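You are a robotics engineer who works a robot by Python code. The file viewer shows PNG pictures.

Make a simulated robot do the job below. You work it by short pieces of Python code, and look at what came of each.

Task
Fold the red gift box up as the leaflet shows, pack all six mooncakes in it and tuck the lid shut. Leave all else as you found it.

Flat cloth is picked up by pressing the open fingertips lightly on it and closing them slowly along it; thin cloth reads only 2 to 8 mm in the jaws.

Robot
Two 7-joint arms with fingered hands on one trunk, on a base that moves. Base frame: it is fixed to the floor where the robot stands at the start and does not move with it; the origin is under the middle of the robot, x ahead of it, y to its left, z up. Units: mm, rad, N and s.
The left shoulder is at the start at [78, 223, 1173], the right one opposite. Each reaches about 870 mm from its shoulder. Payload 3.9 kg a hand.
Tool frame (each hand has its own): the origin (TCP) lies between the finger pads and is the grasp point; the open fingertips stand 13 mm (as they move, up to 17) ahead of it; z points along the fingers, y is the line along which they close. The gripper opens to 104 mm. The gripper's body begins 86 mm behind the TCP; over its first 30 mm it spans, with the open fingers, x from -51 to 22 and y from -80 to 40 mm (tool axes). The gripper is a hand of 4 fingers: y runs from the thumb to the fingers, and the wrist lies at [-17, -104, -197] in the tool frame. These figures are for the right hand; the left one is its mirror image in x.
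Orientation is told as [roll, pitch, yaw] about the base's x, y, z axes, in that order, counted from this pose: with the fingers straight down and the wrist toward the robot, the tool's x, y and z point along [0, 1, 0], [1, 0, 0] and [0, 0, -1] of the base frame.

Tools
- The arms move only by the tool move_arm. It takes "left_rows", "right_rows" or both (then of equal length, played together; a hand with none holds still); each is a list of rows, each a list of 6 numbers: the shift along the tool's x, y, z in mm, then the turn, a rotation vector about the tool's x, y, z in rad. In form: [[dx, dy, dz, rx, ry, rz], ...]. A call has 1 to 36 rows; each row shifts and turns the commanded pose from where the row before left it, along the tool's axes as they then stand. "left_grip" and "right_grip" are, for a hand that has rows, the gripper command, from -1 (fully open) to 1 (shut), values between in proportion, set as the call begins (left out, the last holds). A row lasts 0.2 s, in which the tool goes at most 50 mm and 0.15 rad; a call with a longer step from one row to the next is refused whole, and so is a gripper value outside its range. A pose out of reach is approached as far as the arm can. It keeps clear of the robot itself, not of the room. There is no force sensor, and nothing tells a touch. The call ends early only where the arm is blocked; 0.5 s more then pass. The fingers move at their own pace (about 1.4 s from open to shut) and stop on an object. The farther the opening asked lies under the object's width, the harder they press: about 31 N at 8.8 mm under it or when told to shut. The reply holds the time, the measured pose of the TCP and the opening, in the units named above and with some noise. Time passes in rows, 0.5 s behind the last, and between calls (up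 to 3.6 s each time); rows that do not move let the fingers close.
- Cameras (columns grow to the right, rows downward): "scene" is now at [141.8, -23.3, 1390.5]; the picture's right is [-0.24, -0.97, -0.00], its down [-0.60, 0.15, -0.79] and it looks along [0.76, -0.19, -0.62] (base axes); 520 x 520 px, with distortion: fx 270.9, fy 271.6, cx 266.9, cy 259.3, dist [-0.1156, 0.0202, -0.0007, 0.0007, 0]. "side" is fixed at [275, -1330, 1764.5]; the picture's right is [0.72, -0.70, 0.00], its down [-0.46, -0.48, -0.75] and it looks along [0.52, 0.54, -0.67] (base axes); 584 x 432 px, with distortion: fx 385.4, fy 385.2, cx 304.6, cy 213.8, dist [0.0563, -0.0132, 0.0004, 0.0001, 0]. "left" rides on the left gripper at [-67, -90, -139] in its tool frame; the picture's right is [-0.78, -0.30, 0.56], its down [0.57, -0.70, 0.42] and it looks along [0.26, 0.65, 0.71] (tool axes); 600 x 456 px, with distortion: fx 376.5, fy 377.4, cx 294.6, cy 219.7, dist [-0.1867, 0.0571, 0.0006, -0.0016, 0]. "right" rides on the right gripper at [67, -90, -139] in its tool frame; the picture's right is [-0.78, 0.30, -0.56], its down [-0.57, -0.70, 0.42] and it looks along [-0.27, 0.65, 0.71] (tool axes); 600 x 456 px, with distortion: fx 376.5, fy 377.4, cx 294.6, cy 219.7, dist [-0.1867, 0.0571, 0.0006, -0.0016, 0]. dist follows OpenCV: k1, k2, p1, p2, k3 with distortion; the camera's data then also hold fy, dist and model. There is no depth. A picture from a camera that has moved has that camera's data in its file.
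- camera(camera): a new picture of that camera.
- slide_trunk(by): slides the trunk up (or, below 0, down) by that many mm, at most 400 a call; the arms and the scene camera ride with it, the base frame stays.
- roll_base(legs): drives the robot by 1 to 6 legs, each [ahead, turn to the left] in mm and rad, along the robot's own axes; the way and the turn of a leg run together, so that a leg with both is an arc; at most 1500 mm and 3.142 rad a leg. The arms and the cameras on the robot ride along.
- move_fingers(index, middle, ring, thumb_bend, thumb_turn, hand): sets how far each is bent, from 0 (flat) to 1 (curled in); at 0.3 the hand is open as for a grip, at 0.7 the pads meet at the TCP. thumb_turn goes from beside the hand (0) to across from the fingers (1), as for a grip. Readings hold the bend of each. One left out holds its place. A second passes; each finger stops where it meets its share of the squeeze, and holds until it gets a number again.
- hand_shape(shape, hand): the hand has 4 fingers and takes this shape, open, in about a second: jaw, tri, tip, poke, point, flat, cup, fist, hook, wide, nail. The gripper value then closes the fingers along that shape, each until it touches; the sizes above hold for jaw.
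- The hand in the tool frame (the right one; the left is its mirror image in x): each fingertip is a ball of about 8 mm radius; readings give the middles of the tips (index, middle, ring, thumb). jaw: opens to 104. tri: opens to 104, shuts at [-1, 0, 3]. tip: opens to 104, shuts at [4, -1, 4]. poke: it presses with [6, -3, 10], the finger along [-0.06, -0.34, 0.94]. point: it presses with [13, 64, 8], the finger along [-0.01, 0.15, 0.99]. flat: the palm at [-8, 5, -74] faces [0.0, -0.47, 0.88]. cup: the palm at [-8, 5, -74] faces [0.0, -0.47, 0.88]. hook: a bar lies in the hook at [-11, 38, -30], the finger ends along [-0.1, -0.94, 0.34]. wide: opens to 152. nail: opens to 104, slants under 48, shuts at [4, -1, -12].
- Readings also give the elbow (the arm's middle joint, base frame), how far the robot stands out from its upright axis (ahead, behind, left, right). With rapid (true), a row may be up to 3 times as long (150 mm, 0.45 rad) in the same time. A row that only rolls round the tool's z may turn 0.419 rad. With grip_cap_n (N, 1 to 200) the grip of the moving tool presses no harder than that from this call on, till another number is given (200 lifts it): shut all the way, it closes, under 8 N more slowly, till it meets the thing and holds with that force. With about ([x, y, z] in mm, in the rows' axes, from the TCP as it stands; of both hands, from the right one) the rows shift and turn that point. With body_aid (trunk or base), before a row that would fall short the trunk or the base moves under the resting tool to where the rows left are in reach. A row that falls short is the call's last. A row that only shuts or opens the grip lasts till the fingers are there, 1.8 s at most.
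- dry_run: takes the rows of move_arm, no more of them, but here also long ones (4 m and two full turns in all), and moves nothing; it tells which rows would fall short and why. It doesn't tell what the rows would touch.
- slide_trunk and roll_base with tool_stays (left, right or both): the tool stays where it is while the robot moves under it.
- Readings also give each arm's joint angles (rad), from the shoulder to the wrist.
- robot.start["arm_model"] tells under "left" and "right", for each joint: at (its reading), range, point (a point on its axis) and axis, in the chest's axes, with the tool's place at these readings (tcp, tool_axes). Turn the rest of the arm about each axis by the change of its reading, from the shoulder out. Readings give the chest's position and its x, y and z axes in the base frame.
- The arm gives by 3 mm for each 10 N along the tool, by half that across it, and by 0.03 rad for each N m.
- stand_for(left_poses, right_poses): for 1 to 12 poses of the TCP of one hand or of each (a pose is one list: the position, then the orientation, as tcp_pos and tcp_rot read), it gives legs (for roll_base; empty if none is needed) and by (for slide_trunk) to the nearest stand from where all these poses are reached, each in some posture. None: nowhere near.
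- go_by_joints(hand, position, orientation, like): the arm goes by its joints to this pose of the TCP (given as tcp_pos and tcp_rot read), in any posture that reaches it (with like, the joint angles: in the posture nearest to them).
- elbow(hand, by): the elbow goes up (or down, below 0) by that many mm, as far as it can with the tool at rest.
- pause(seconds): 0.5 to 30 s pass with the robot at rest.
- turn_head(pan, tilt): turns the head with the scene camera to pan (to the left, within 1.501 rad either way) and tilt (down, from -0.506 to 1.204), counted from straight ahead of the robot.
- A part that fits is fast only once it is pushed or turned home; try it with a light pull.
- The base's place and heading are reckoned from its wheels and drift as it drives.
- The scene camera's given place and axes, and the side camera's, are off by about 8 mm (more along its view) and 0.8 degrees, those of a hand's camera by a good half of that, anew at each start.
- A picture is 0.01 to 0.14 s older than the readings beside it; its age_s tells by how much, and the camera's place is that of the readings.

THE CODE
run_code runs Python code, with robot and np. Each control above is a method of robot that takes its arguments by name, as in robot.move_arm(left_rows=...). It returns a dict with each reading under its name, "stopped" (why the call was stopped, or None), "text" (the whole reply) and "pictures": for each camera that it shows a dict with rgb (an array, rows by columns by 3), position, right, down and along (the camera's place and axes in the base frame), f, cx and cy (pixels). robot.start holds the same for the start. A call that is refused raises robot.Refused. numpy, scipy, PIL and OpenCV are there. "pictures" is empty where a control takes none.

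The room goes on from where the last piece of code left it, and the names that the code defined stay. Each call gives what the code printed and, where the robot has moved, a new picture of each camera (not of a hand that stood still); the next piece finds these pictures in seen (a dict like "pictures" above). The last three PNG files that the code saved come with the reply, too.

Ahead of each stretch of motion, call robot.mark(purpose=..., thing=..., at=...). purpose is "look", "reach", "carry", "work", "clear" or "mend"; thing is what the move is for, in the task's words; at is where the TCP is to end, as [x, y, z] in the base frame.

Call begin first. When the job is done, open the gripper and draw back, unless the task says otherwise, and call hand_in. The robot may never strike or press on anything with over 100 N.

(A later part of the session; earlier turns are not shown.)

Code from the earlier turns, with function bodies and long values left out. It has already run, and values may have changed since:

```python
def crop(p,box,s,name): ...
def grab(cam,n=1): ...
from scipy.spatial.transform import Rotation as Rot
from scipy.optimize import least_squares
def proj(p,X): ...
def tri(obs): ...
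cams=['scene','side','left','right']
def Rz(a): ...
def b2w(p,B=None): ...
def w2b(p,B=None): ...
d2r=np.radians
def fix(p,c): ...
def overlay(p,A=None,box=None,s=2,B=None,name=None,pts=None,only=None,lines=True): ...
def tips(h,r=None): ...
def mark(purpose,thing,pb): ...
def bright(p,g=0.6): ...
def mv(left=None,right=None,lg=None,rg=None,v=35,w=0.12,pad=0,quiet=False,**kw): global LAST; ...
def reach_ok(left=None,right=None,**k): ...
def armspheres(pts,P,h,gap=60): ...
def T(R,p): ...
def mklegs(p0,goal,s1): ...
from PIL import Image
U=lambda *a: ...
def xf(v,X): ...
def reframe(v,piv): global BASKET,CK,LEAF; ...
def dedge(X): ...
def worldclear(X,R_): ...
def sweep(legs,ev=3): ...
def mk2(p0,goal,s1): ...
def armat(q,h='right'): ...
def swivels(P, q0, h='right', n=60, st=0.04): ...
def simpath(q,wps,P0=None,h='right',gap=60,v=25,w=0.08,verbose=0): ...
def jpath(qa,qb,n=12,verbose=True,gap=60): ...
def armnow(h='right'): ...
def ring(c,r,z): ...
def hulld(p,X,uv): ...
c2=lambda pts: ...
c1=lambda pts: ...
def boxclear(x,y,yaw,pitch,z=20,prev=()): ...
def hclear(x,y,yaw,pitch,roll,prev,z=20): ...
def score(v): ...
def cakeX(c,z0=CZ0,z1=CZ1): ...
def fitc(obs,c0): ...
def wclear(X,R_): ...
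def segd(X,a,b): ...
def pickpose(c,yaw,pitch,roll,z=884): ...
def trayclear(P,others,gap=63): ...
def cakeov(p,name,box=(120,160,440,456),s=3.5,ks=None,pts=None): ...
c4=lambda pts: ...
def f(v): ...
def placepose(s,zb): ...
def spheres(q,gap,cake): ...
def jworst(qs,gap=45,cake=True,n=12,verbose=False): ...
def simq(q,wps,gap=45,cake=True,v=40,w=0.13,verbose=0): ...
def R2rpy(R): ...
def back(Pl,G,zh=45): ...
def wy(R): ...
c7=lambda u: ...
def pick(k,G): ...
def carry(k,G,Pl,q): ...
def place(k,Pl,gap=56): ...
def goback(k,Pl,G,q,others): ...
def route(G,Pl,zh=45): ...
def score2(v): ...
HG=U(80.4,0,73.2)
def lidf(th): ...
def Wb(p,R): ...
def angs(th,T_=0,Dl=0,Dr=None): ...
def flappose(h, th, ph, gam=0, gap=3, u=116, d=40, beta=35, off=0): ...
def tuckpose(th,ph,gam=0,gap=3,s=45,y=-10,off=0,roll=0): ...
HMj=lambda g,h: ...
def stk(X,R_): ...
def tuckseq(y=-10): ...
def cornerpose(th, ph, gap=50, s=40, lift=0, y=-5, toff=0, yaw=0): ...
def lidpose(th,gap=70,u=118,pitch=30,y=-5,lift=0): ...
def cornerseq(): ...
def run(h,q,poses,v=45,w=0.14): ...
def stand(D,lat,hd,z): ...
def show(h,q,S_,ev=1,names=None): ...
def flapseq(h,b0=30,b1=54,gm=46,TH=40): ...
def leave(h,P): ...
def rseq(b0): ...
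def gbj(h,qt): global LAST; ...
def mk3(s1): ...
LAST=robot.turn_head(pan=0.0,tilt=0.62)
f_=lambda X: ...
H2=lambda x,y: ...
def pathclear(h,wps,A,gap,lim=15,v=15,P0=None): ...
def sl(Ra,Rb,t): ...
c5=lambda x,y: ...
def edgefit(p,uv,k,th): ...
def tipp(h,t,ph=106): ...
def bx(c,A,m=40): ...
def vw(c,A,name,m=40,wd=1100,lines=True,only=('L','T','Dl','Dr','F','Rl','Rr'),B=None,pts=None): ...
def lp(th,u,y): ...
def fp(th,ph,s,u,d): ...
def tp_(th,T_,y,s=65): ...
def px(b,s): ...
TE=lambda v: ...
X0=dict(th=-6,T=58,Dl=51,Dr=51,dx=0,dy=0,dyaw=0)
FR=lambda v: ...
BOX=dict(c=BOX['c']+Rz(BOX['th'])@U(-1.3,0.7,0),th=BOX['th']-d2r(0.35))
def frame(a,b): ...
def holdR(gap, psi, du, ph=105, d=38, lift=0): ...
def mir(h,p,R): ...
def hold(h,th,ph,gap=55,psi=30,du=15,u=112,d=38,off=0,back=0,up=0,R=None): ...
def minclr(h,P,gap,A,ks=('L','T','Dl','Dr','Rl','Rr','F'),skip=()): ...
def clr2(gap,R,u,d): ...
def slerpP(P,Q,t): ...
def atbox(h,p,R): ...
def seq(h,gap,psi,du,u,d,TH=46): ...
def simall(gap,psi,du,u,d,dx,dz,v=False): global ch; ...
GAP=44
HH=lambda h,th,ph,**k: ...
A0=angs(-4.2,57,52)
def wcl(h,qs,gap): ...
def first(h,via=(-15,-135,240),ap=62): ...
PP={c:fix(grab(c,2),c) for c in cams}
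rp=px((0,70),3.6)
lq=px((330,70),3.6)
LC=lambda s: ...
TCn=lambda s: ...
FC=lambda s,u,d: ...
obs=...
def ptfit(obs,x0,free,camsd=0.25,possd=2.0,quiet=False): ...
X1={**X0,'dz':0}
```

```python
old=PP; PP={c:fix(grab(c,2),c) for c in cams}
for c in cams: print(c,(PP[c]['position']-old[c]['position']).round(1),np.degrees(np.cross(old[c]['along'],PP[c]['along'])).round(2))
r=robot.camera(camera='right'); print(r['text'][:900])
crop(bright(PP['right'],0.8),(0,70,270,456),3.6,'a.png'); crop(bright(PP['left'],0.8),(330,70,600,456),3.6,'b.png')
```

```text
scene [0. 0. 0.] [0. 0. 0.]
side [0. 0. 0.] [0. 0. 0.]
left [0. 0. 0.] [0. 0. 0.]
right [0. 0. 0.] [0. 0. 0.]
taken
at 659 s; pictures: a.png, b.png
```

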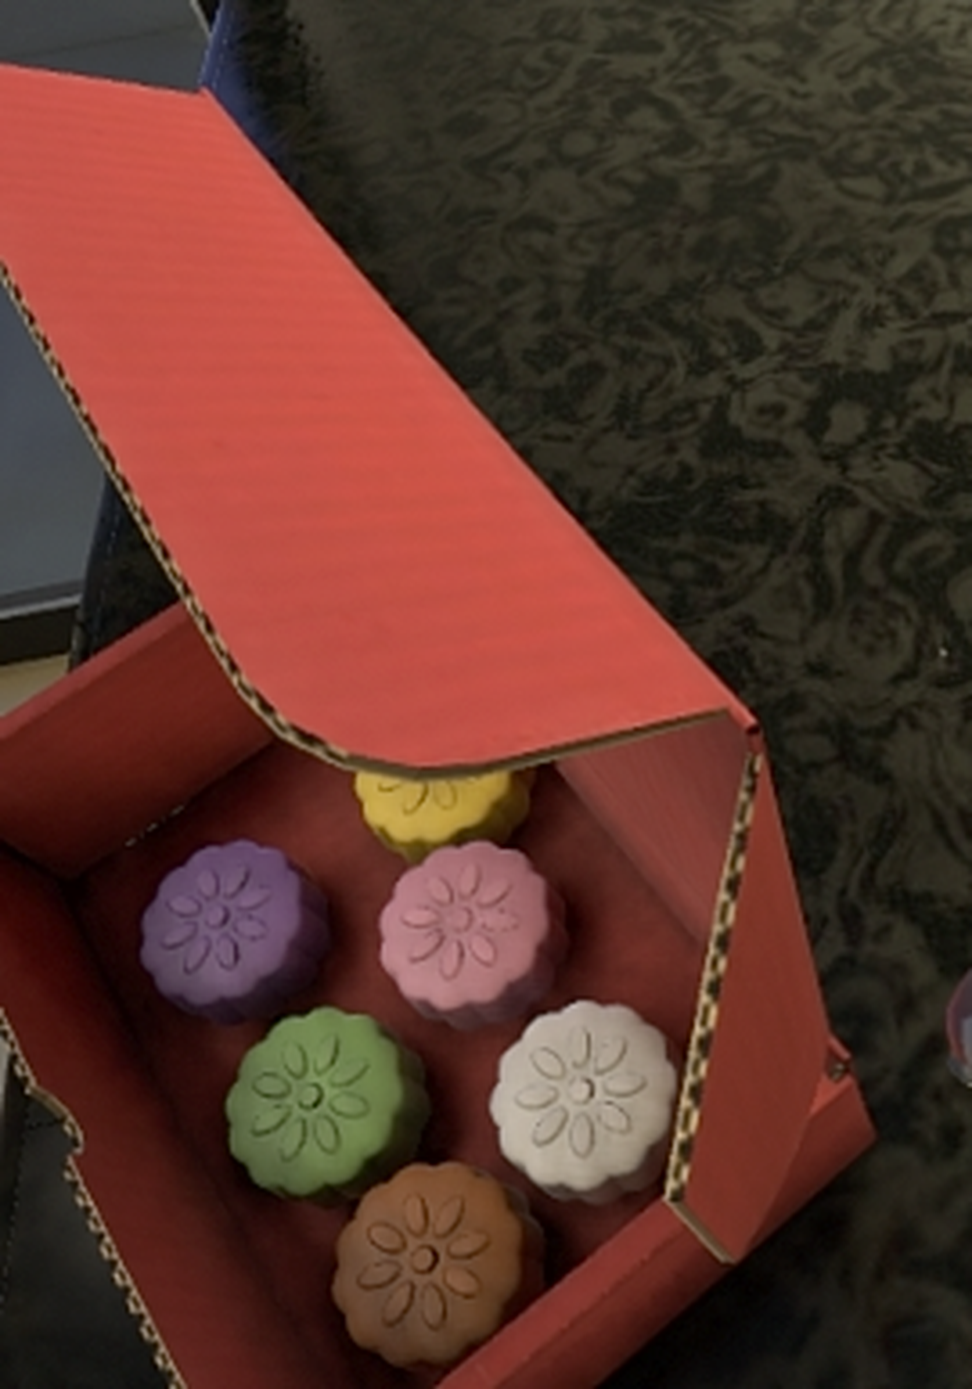

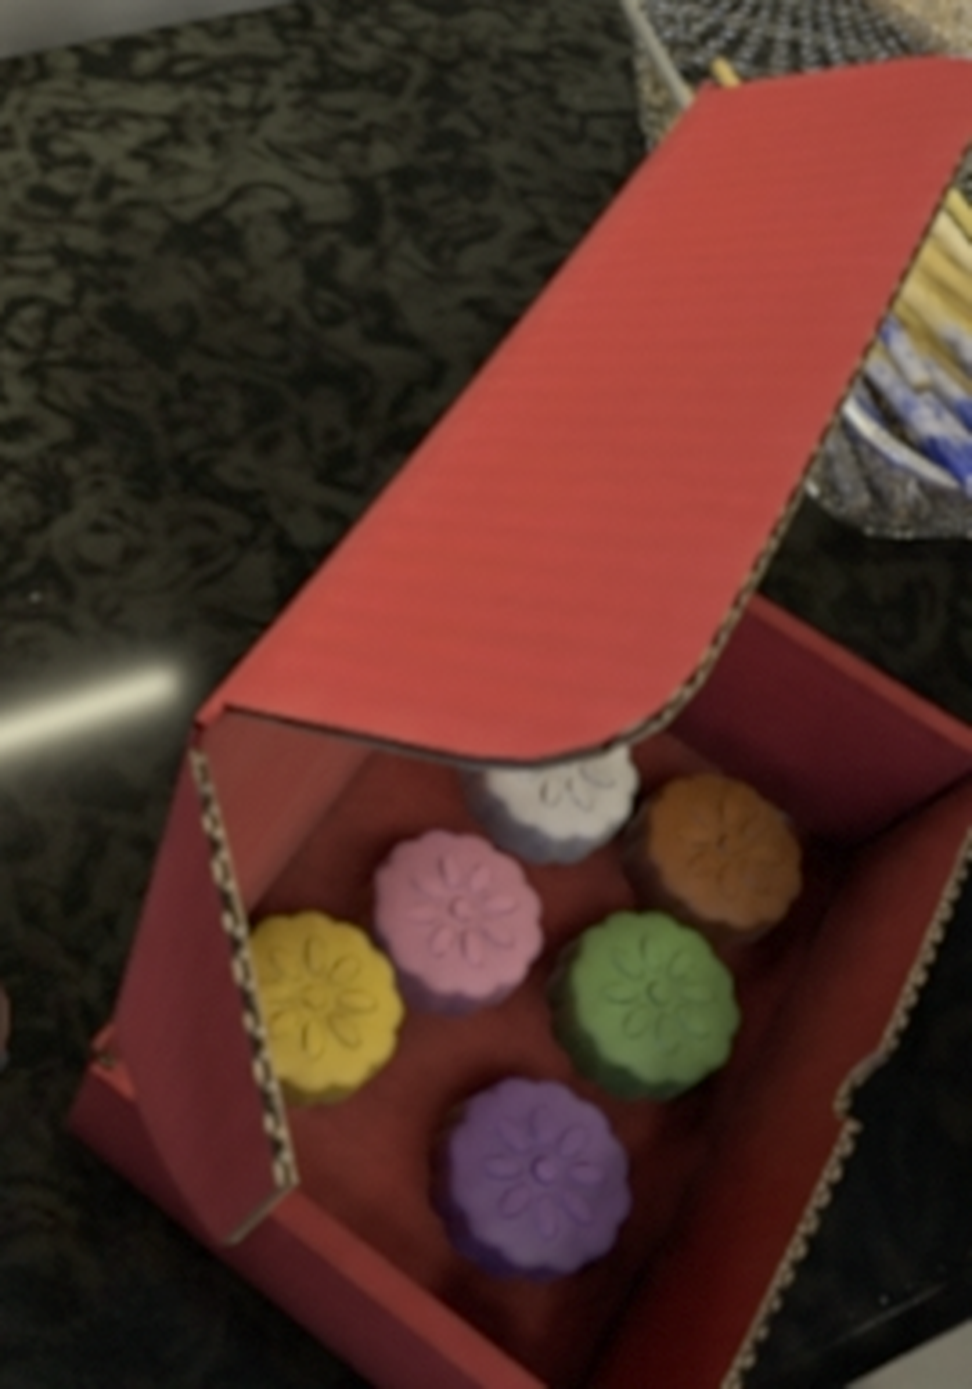

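```python
BOXold=dict(BOX)
BOX=dict(c=BOX['c']+Rz(BOX['th'])@U(7,-1.3,0),th=BOX['th']+d2r(0.55))
HG0=HG.copy(); DZ=-4
def HH(h,th,ph,**k):
    P=hold(h,th,ph,GAP,30,0,114,38,**k); return (P[0]+U(0,0,DZ),P[1])
wp={h:[HH(h,-5,50,off=8,up=3)+(30,),HH(h,-5,58)+(12,),HH(h,-5,82)+(12,),HH(h,-5,107)+(10,)] for h in('left','right')}
for h in wp: print(pathclear(h,wp[h][:1],angs(-5,58,51),GAP,20))
if reach_ok(left=wp['left'],right=wp['right']):
    mark('mend','dust flaps of the gift box',w2b(wp['right'][-1][0]))
    mv(left=wp['left'],right=wp['right'],pad=1)
def shots(A,hs=('left','right'),only=('L','T','Dl','Dr','F','Rl','Rr'),lines=True):
    global PP
    PP={c:fix(grab(c,2),c) for c in cams}
    im=Image.new('RGB',(1600,900))
    im.paste(vw('scene',A,None,wd=800,lines=lines),(0,0)); im.paste(vw('side',A,None,wd=800,lines=lines),(800,0)); im.save('a.png')
    for c,n in zip(hs,('b.png','c.png')): overlay(bright(PP[c],0.8),A,None,2.4,None,n,b2w(tips(c)),only,lines)
shots(angs(-5,58,102)); armnow('left'); armnow('right'); print(LAST['chest position'],LAST['robot x, y, heading'])
```

```text
{'Dl': (9, 'thumbtip', [101.0, 139.0, 188.0])}
{'Dr': (9, 'thumbtip', [101.0, -139.0, 188.0])}
left tcp [ 77.9 101.3 188.4] err [-2.2  2.5  1.2] [ 0.3 -0.2 -1. ] gap 44.1 tips [[98.0, 78.5, 186.4], [105.8, 93.7, 175.7], [113.9, 111.4, 168.3], [50.2, 116.9, 189.0]] elbow [-275.  353.  354.]
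right tcp [ 77.5 -98.3 188. ] err [-2.6  0.5  0.8] [-0.  -0.4  0.3] gap 44.6 tips [[98.0, -76.8, 185.5], [105.5, -91.0, 175.8], [113.8, -109.4, 167.3], [50.0, -114.7, 189.3]] elbow [-268. -363.  355.]
left [ 664.1 -301.3 1050.4] [1.03, 0.77, -0.77, 1.24, 1.66, -1.14, 0.17] elbow [231.3, -288.8, 1216.5] gap 44.1 {'box': 2, 'leaf': 688, 'basket': 290, 'counter': 155, 'backwall': 409, 'hood': 493, 'sticks': 305}
right [ 774.9 -467.3 1050. ] [1.06, 0.73, -0.82, 1.24, 1.65, -1.11, 0.21] elbow [635.4, -879.4, 1216.9] gap 44.6 {'box': 2, 'leaf': 207, 'basket': 133, 'counter': 155, 'backwall': 266, 'hood': 286, 'sticks': 129}
[158.8, -768.5, 1284.3] [154.3, -770.6, 0.578]
at 662 s; pictures: scene, right, left, side, a.png, b.png, c.png
```

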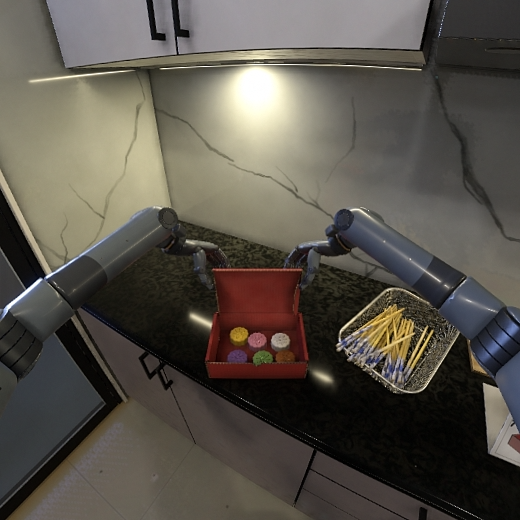

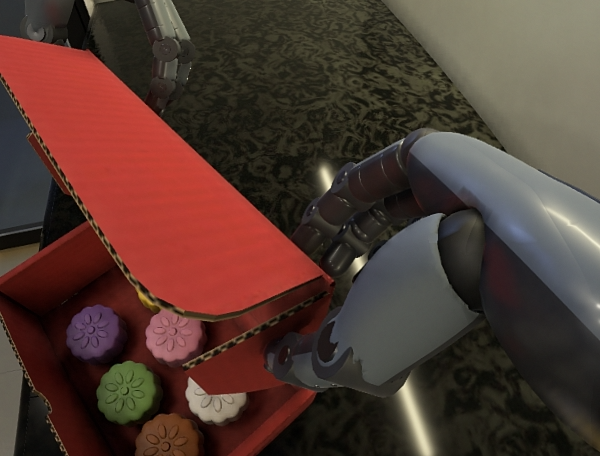

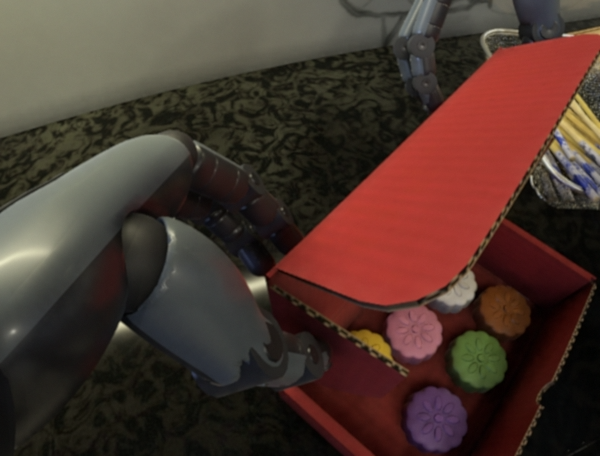

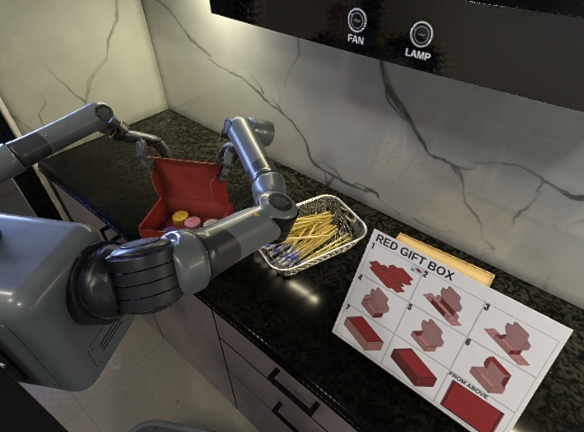

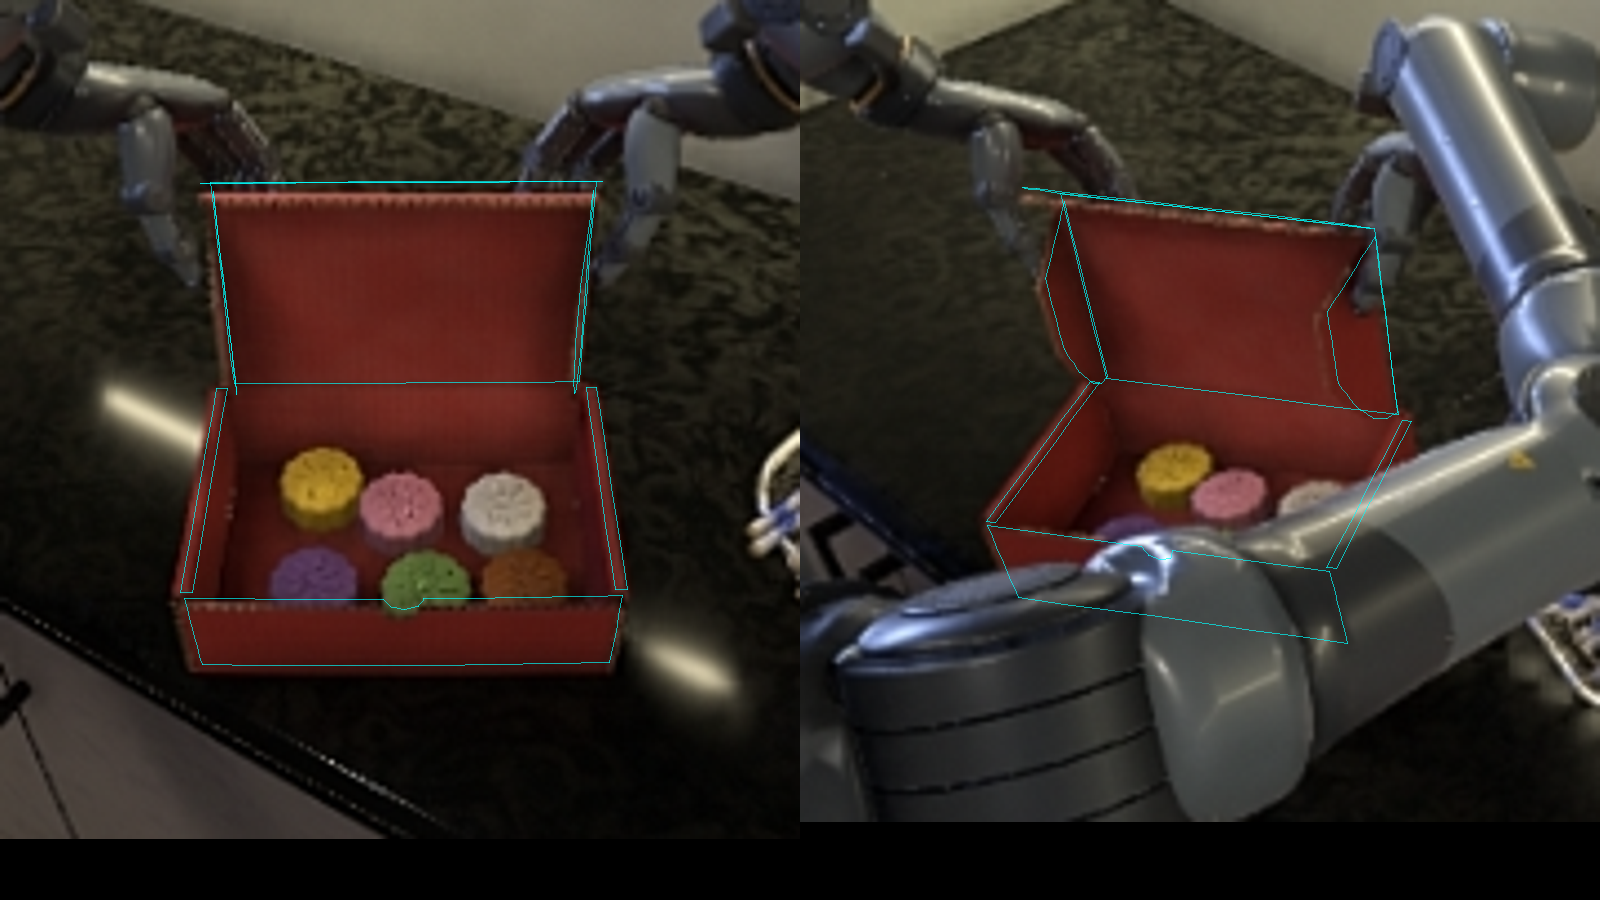

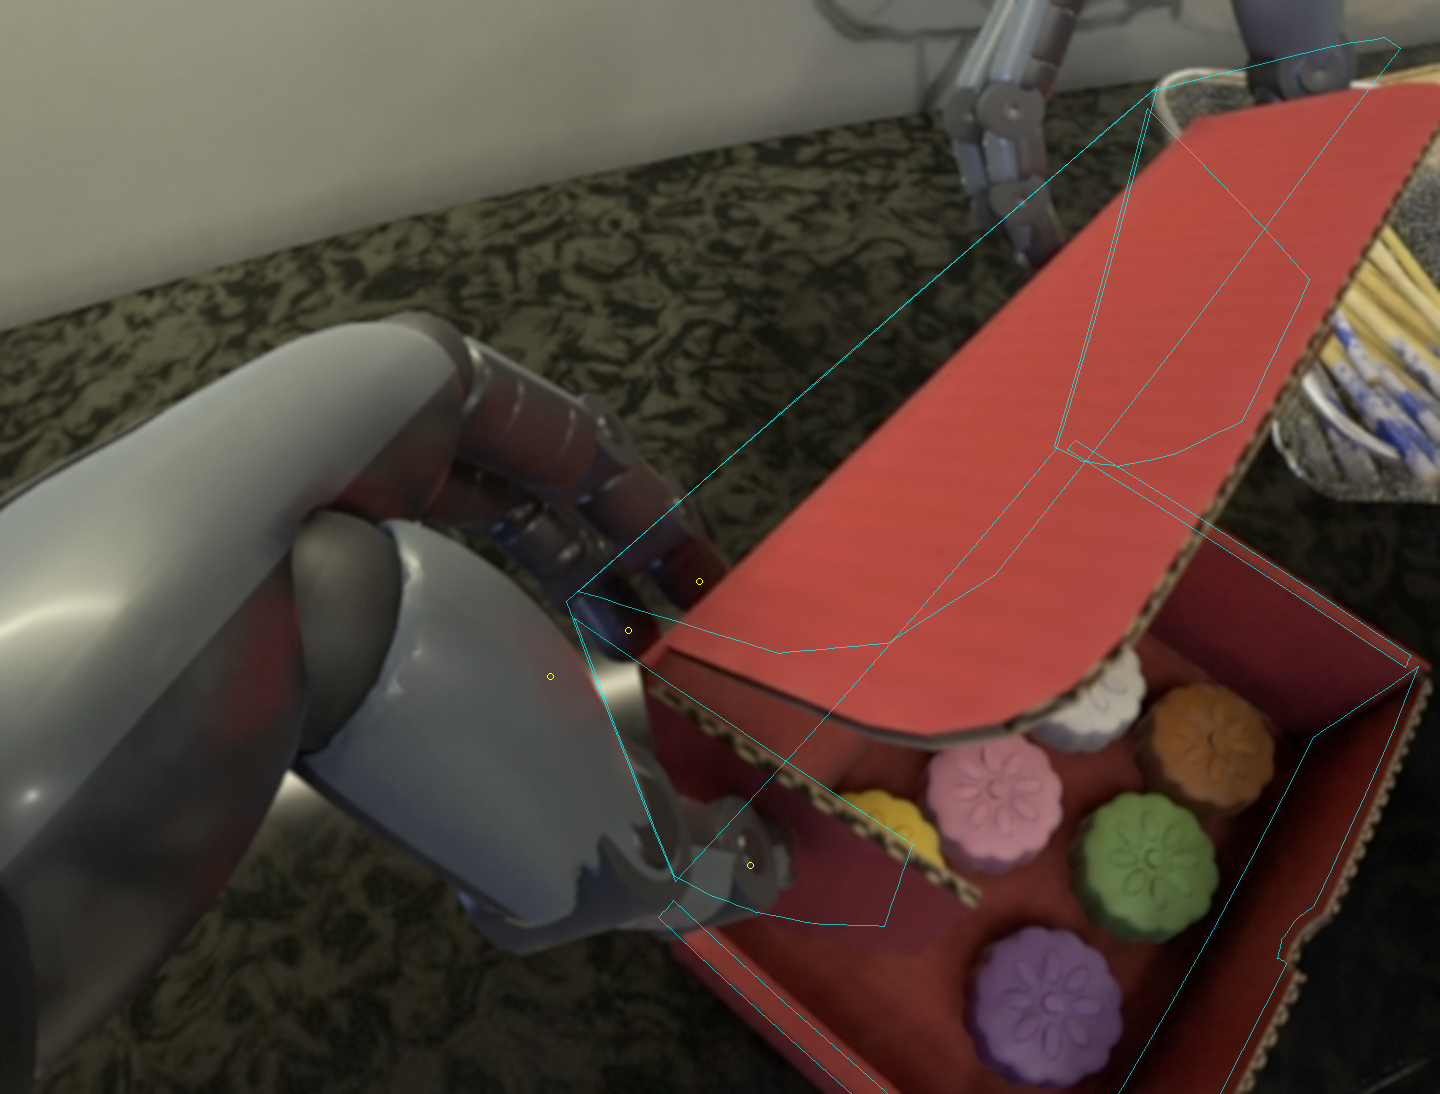

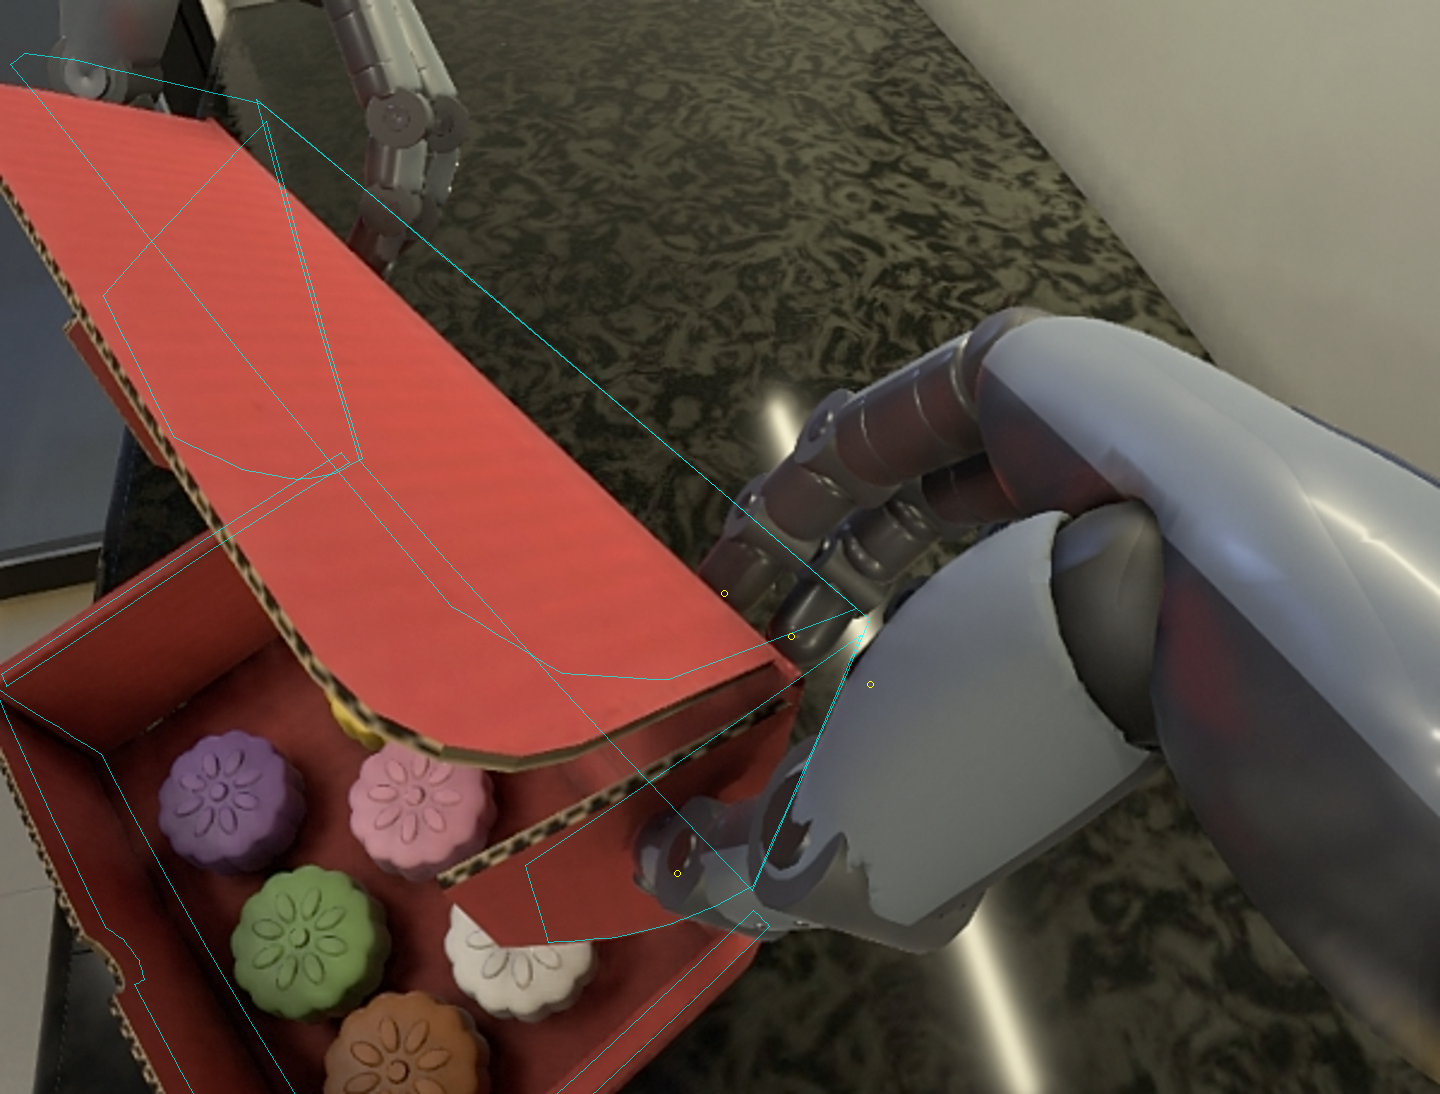

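```python
q24=px((0,0),2.4)
obs=[('right',q24(797,675),LC(-1)),('right',q24(218,122),TCn(1)),('right',q24(440,880),FC(-1,123.5,63.5)),('right',q24(500,946),FC(-1,66.5,63.5)),('right',q24(100,350),TE),('right',q24(250,580),TE),('right',q24(40,860),FR),('right',q24(140,1050),FR),('right',q24(756,958),lambda v:U(80.5,-125.5,-1)),
('left',q24(643,665),LC(1)),('left',q24(1197,120),TCn(-1)),('left',q24(980,900),FC(1,123.5,63.5)),('left',q24(915,955),FC(1,66.5,63.5)),('left',q24(1300,380),TE),('left',q24(1190,550),TE),('left',q24(1400,770),FR),('left',q24(1260,1055),FR)]
X1=dict(th=-2,T=58,Dl=100,Dr=100,dx=0,dy=0,dyaw=0,dz=0)
v=ptfit(obs,X1,list(X1))
v0=ptfit(obs,X1,[k for k in X1 if k!='dz'])
```

```text
{'th': (-1.8, 0.3), 'T': (61.6, 0.8), 'Dl': (103.7, 0.5), 'Dr': (109.4, 0.4), 'dx': (-6.2, 1.8), 'dy': (0.1, 1.5), 'dyaw': (-0.1, 0.2), 'dz': (-2.6, 1.6)}
 cam {'left': (array([ 0.1,  0.1, -0.1]), array([0.4, 1.3, 1.7])), 'right': (array([-0.1,  0.1,  0.1]), array([-0.4, -1.3, -1.7]))} 
 res [ 1.2 -0.8 -3.  -0.5  1.5  0.4 -1.4 -0.6  0.3  0.3 -3.8 -1.3 -3.5  4.4 -1.2 -0.1  2.   0.2 -1.1 -0.3  3.1  1.1 -1.2  0.5 -2.3  0.4]
{'th': (-1.7, 0.3), 'T': (61.2, 0.7), 'Dl': (103.8, 0.5), 'Dr': (109.4, 0.4), 'dx': (-6.0, 1.8), 'dy': (0.1, 1.5), 'dyaw': (-0.1, 0.2)}
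 cam {'left': (array([ 0.1,  0.1, -0.1]), array([0.4, 1.3, 3.7])), 'right': (array([-0.1,  0.1,  0.1]), array([-0.4, -1.3,  0.5]))} 
 res [ 1.3 -0.9 -3.2 -0.7  1.3  0.4 -1.3 -0.6  0.2  0.3 -3.8 -1.2 -3.2  4.5 -1.4 -0.1  2.2  0.  -0.9 -0.3  3.   1.2 -1.2  0.6 -2.4  0.5]
at 662 s; pictures: none, as the robot has not moved
```

```python
BOX=dict(c=BOX['c']+Rz(BOX['th'])@U(-6,0,0),th=BOX['th']-d2r(0.1)); DZ=-1.5
PH={'left':109,'right':107}
wp={h:[HH(h,t,PH[h])+(10,) for t in(-2,4,11,18)] for h in('left','right')}
if reach_ok(left=wp['left'],right=wp['right']):
    mark('work','lid of the gift box',w2b(wp['right'][-1][0]))
    mv(left=wp['left'],right=wp['right'],w=0.07)
shots(angs(18,60,104)); armnow('left'); armnow('right')
```

```text
left tcp [ 30.3  98.8 182.8] err [-3.7  1.4  2.5] [ 0.4 -0.1 -0.9] gap 43.3 tips [[49.7, 76.0, 188.9], [61.0, 91.2, 182.1], [71.4, 108.9, 178.3], [4.3, 113.3, 174.7]] elbow [-346.  431.  331.]
right tcp [ 29.7 -98.2 183.8] err [-4.2  0.6  3.6] [-0.1 -0.5  0.1] gap 44.0 tips [[49.6, -74.5, 189.4], [60.3, -91.0, 183.6], [71.3, -109.5, 179.0], [2.9, -112.1, 174.0]] elbow [-342. -442.  327.]
left [ 621.2 -333.1 1044.8] [0.71, 1.04, -0.76, 1.85, 1.33, -0.7, 0.33] elbow [124.3, -265.9, 1192.6] gap 43.3 {'box': -9, 'leaf': 664, 'basket': 267, 'counter': 161, 'backwall': 463, 'hood': 508, 'sticks': 277}
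right [ 730.1 -497.3 1045.8] [0.76, 1.01, -0.83, 1.85, 1.25, -0.68, 0.42] elbow [611.4, -989.7, 1189.0] gap 44.0 {'box': -8, 'leaf': 182, 'basket': 97, 'counter': 161, 'backwall': 352, 'hood': 306, 'sticks': 95}
at 664 s; pictures: scene, right, left, side, a.png, b.png, c.png
```

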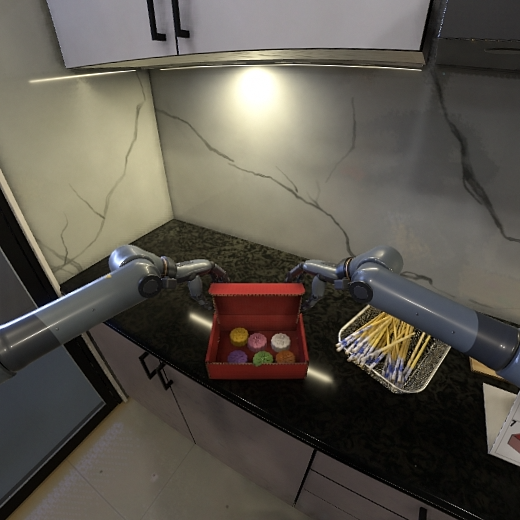

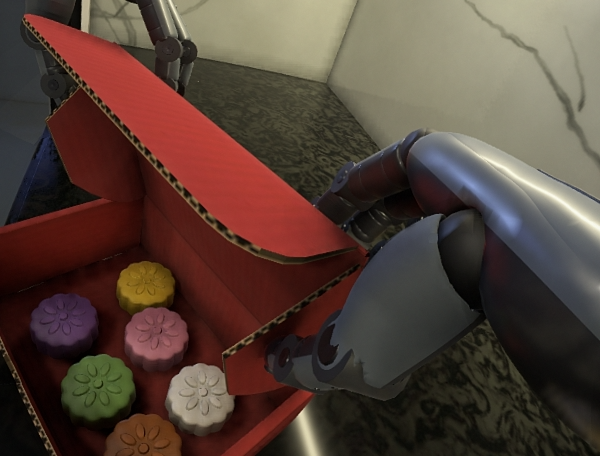

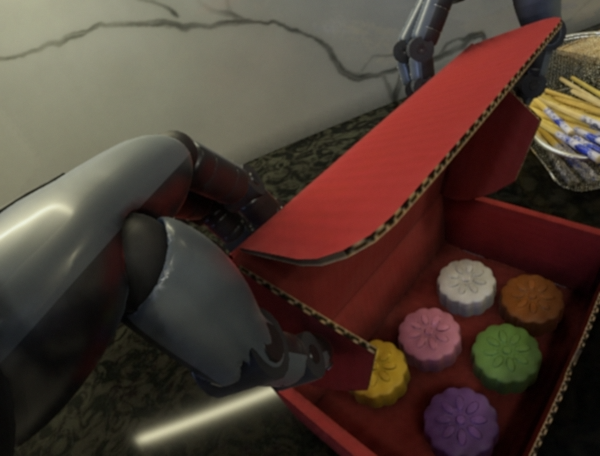

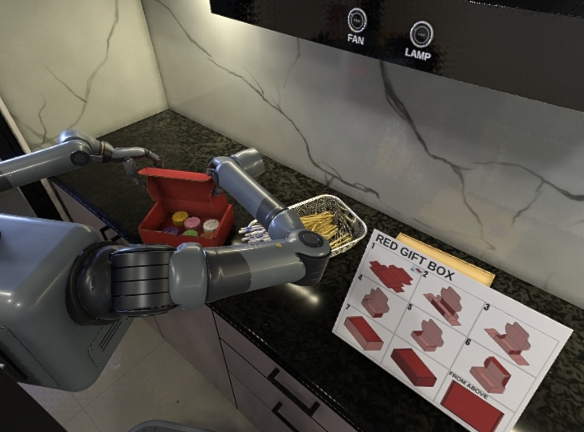

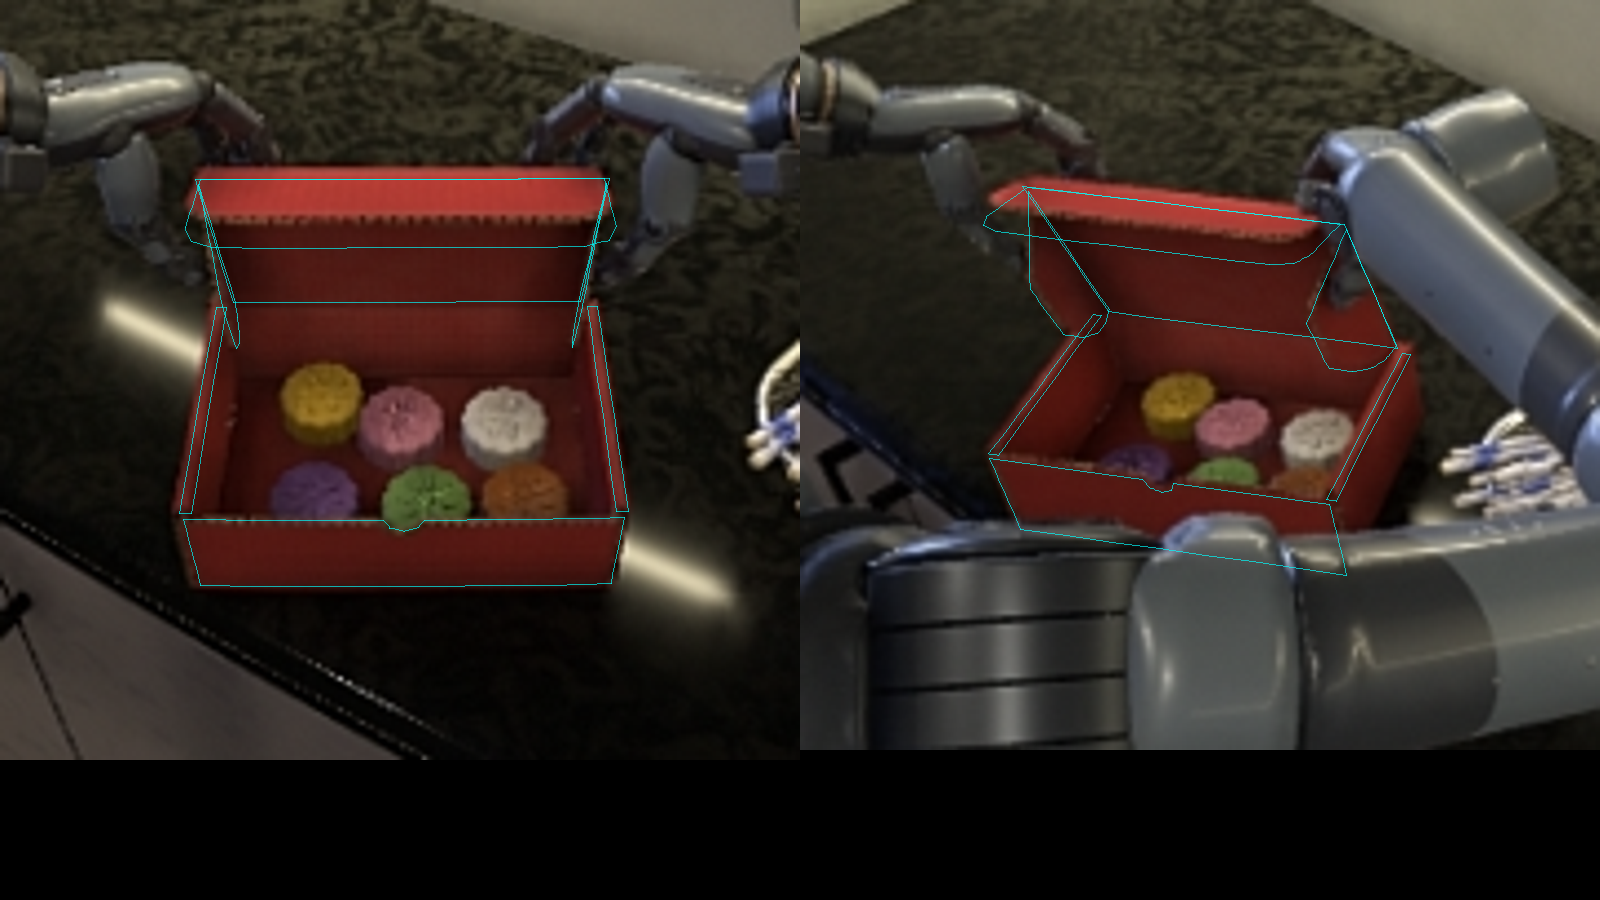

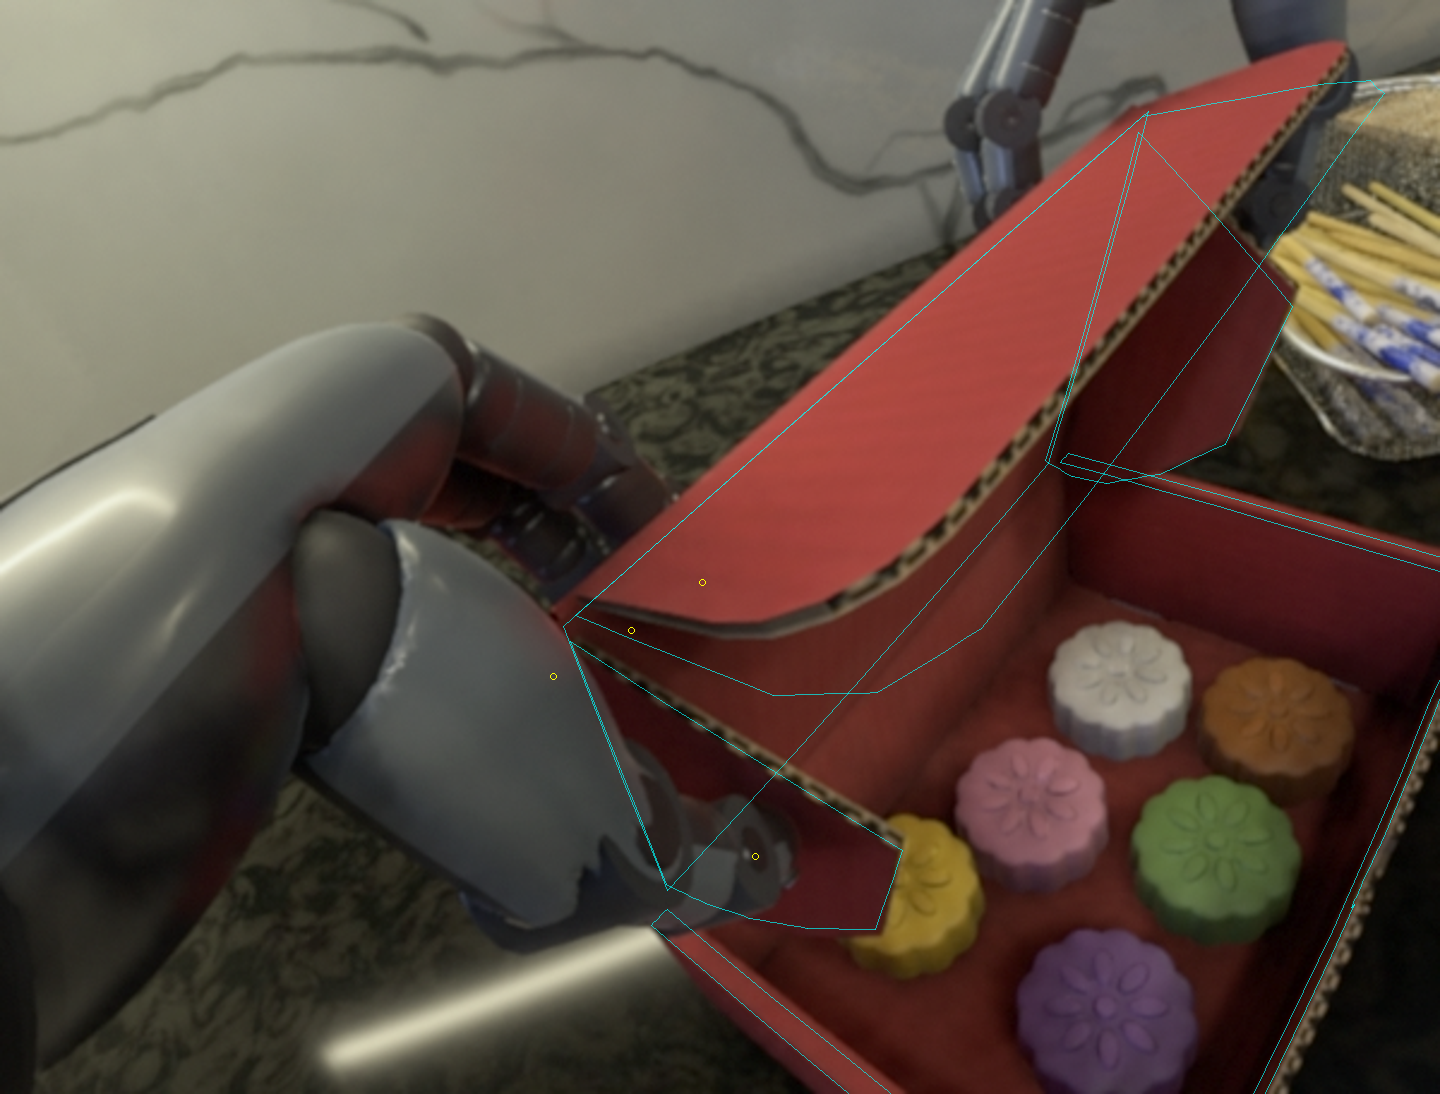

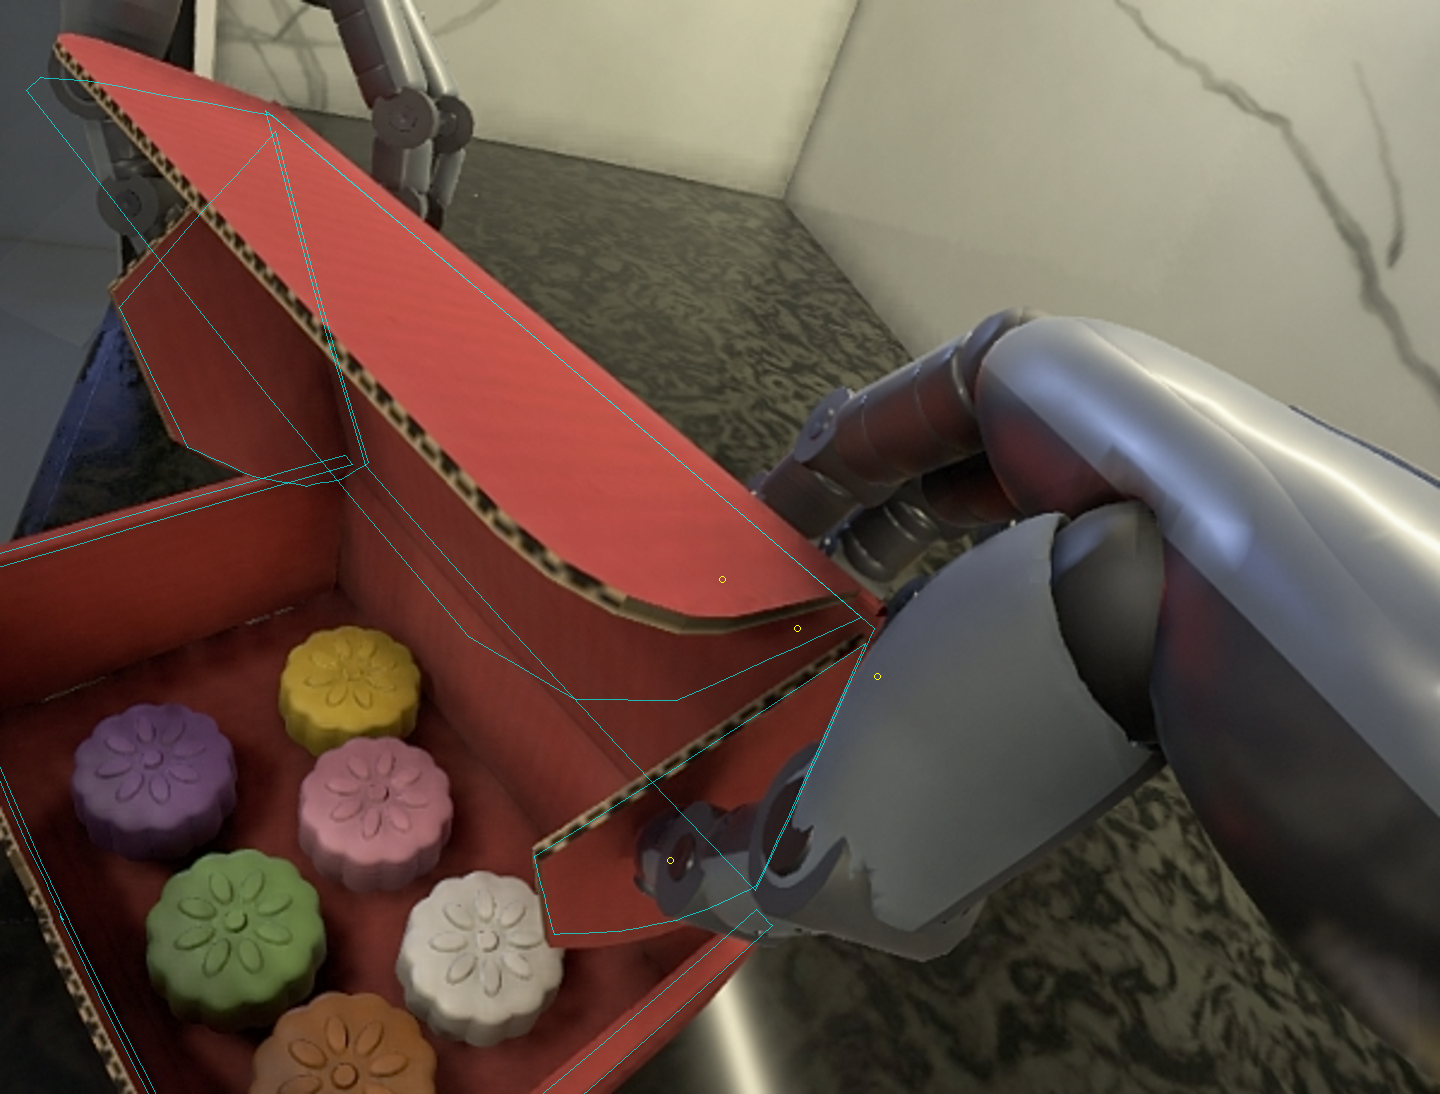

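```python
obs=[('right',q24(882,610),LC(-1)),('right',q24(272,105),LC(1)),('right',q24(535,852),FC(-1,123.5,63.5)),('right',q24(551,945),FC(-1,66.5,63.5)),('right',q24(110,290),FC(1,123.5,63.5)),('right',q24(173,440),FC(1,66.5,63.5)),('right',q24(150,155),TE),('right',q24(420,445),TE),('right',q24(20,865),FR),('right',q24(110,1050),FR),
('left',q24(557,616),LC(1)),('left',q24(1135,108),LC(-1)),('left',q24(905,843),FC(1,123.5,63.5)),('left',q24(877,930),FC(1,66.5,63.5)),('left',q24(1298,290),FC(-1,123.5,63.5)),('left',q24(1228,440),FC(-1,66.5,63.5)),('left',q24(1260,165),TE),('left',q24(1020,437),TE),('left',q24(1420,780),FR),('left',q24(1300,1060),FR)]
X1=dict(th=17,T=52,Dl=100,Dr=100,dx=0,dy=0,dyaw=0,dz=0)
v=ptfit(obs,X1,list(X1))
PP={c:fix(grab(c,3),c) for c in cams}
A=angs(v['th'],v['T'],v['Dl'],v['Dr'])
overlay(bright(PP['scene'],0.7),A,(165,245,345,335),8,None,'a.png',None,None,False)
overlay(bright(PP['side'],0.7),A,(110,135,250,235),9,None,'b.png',None,None,False)
overlay(bright(PP['right'],0.7),A,(0,0,420,420),3,None,'c.png',None,('L','T','Dl','Dr','F'),True)
```

```text
{'th': (15.8, 0.3), 'T': (55.6, 0.4), 'Dl': (103.8, 0.4), 'Dr': (102.7, 0.4), 'dx': (-3.3, 1.6), 'dy': (-0.1, 1.5), 'dyaw': (0.2, 0.2), 'dz': (-0.3, 1.6)}
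 cam {'left': (array([0. , 0.1, 0.1]), array([-0.7,  1.3,  0.3])), 'right': (array([ 0. , -0.1, -0.1]), array([ 0.7, -1.3, -0.3]))} 
 res [-0.5  0.3 -1.1 -1.1  1.1  1.1 -0.4 -2.2  0.9  1.7  1.  -0.3 -0.4 -0.1  0.3  1.2 -0.7 -1.1  0.9 -0.1 -1.4  0.5  2.   0.8 -1.5  1.5  2.2 -1.5 -1.2  1.2 -0.6
 -0.5]
at 664 s; pictures: a.png, b.png, c.png
```

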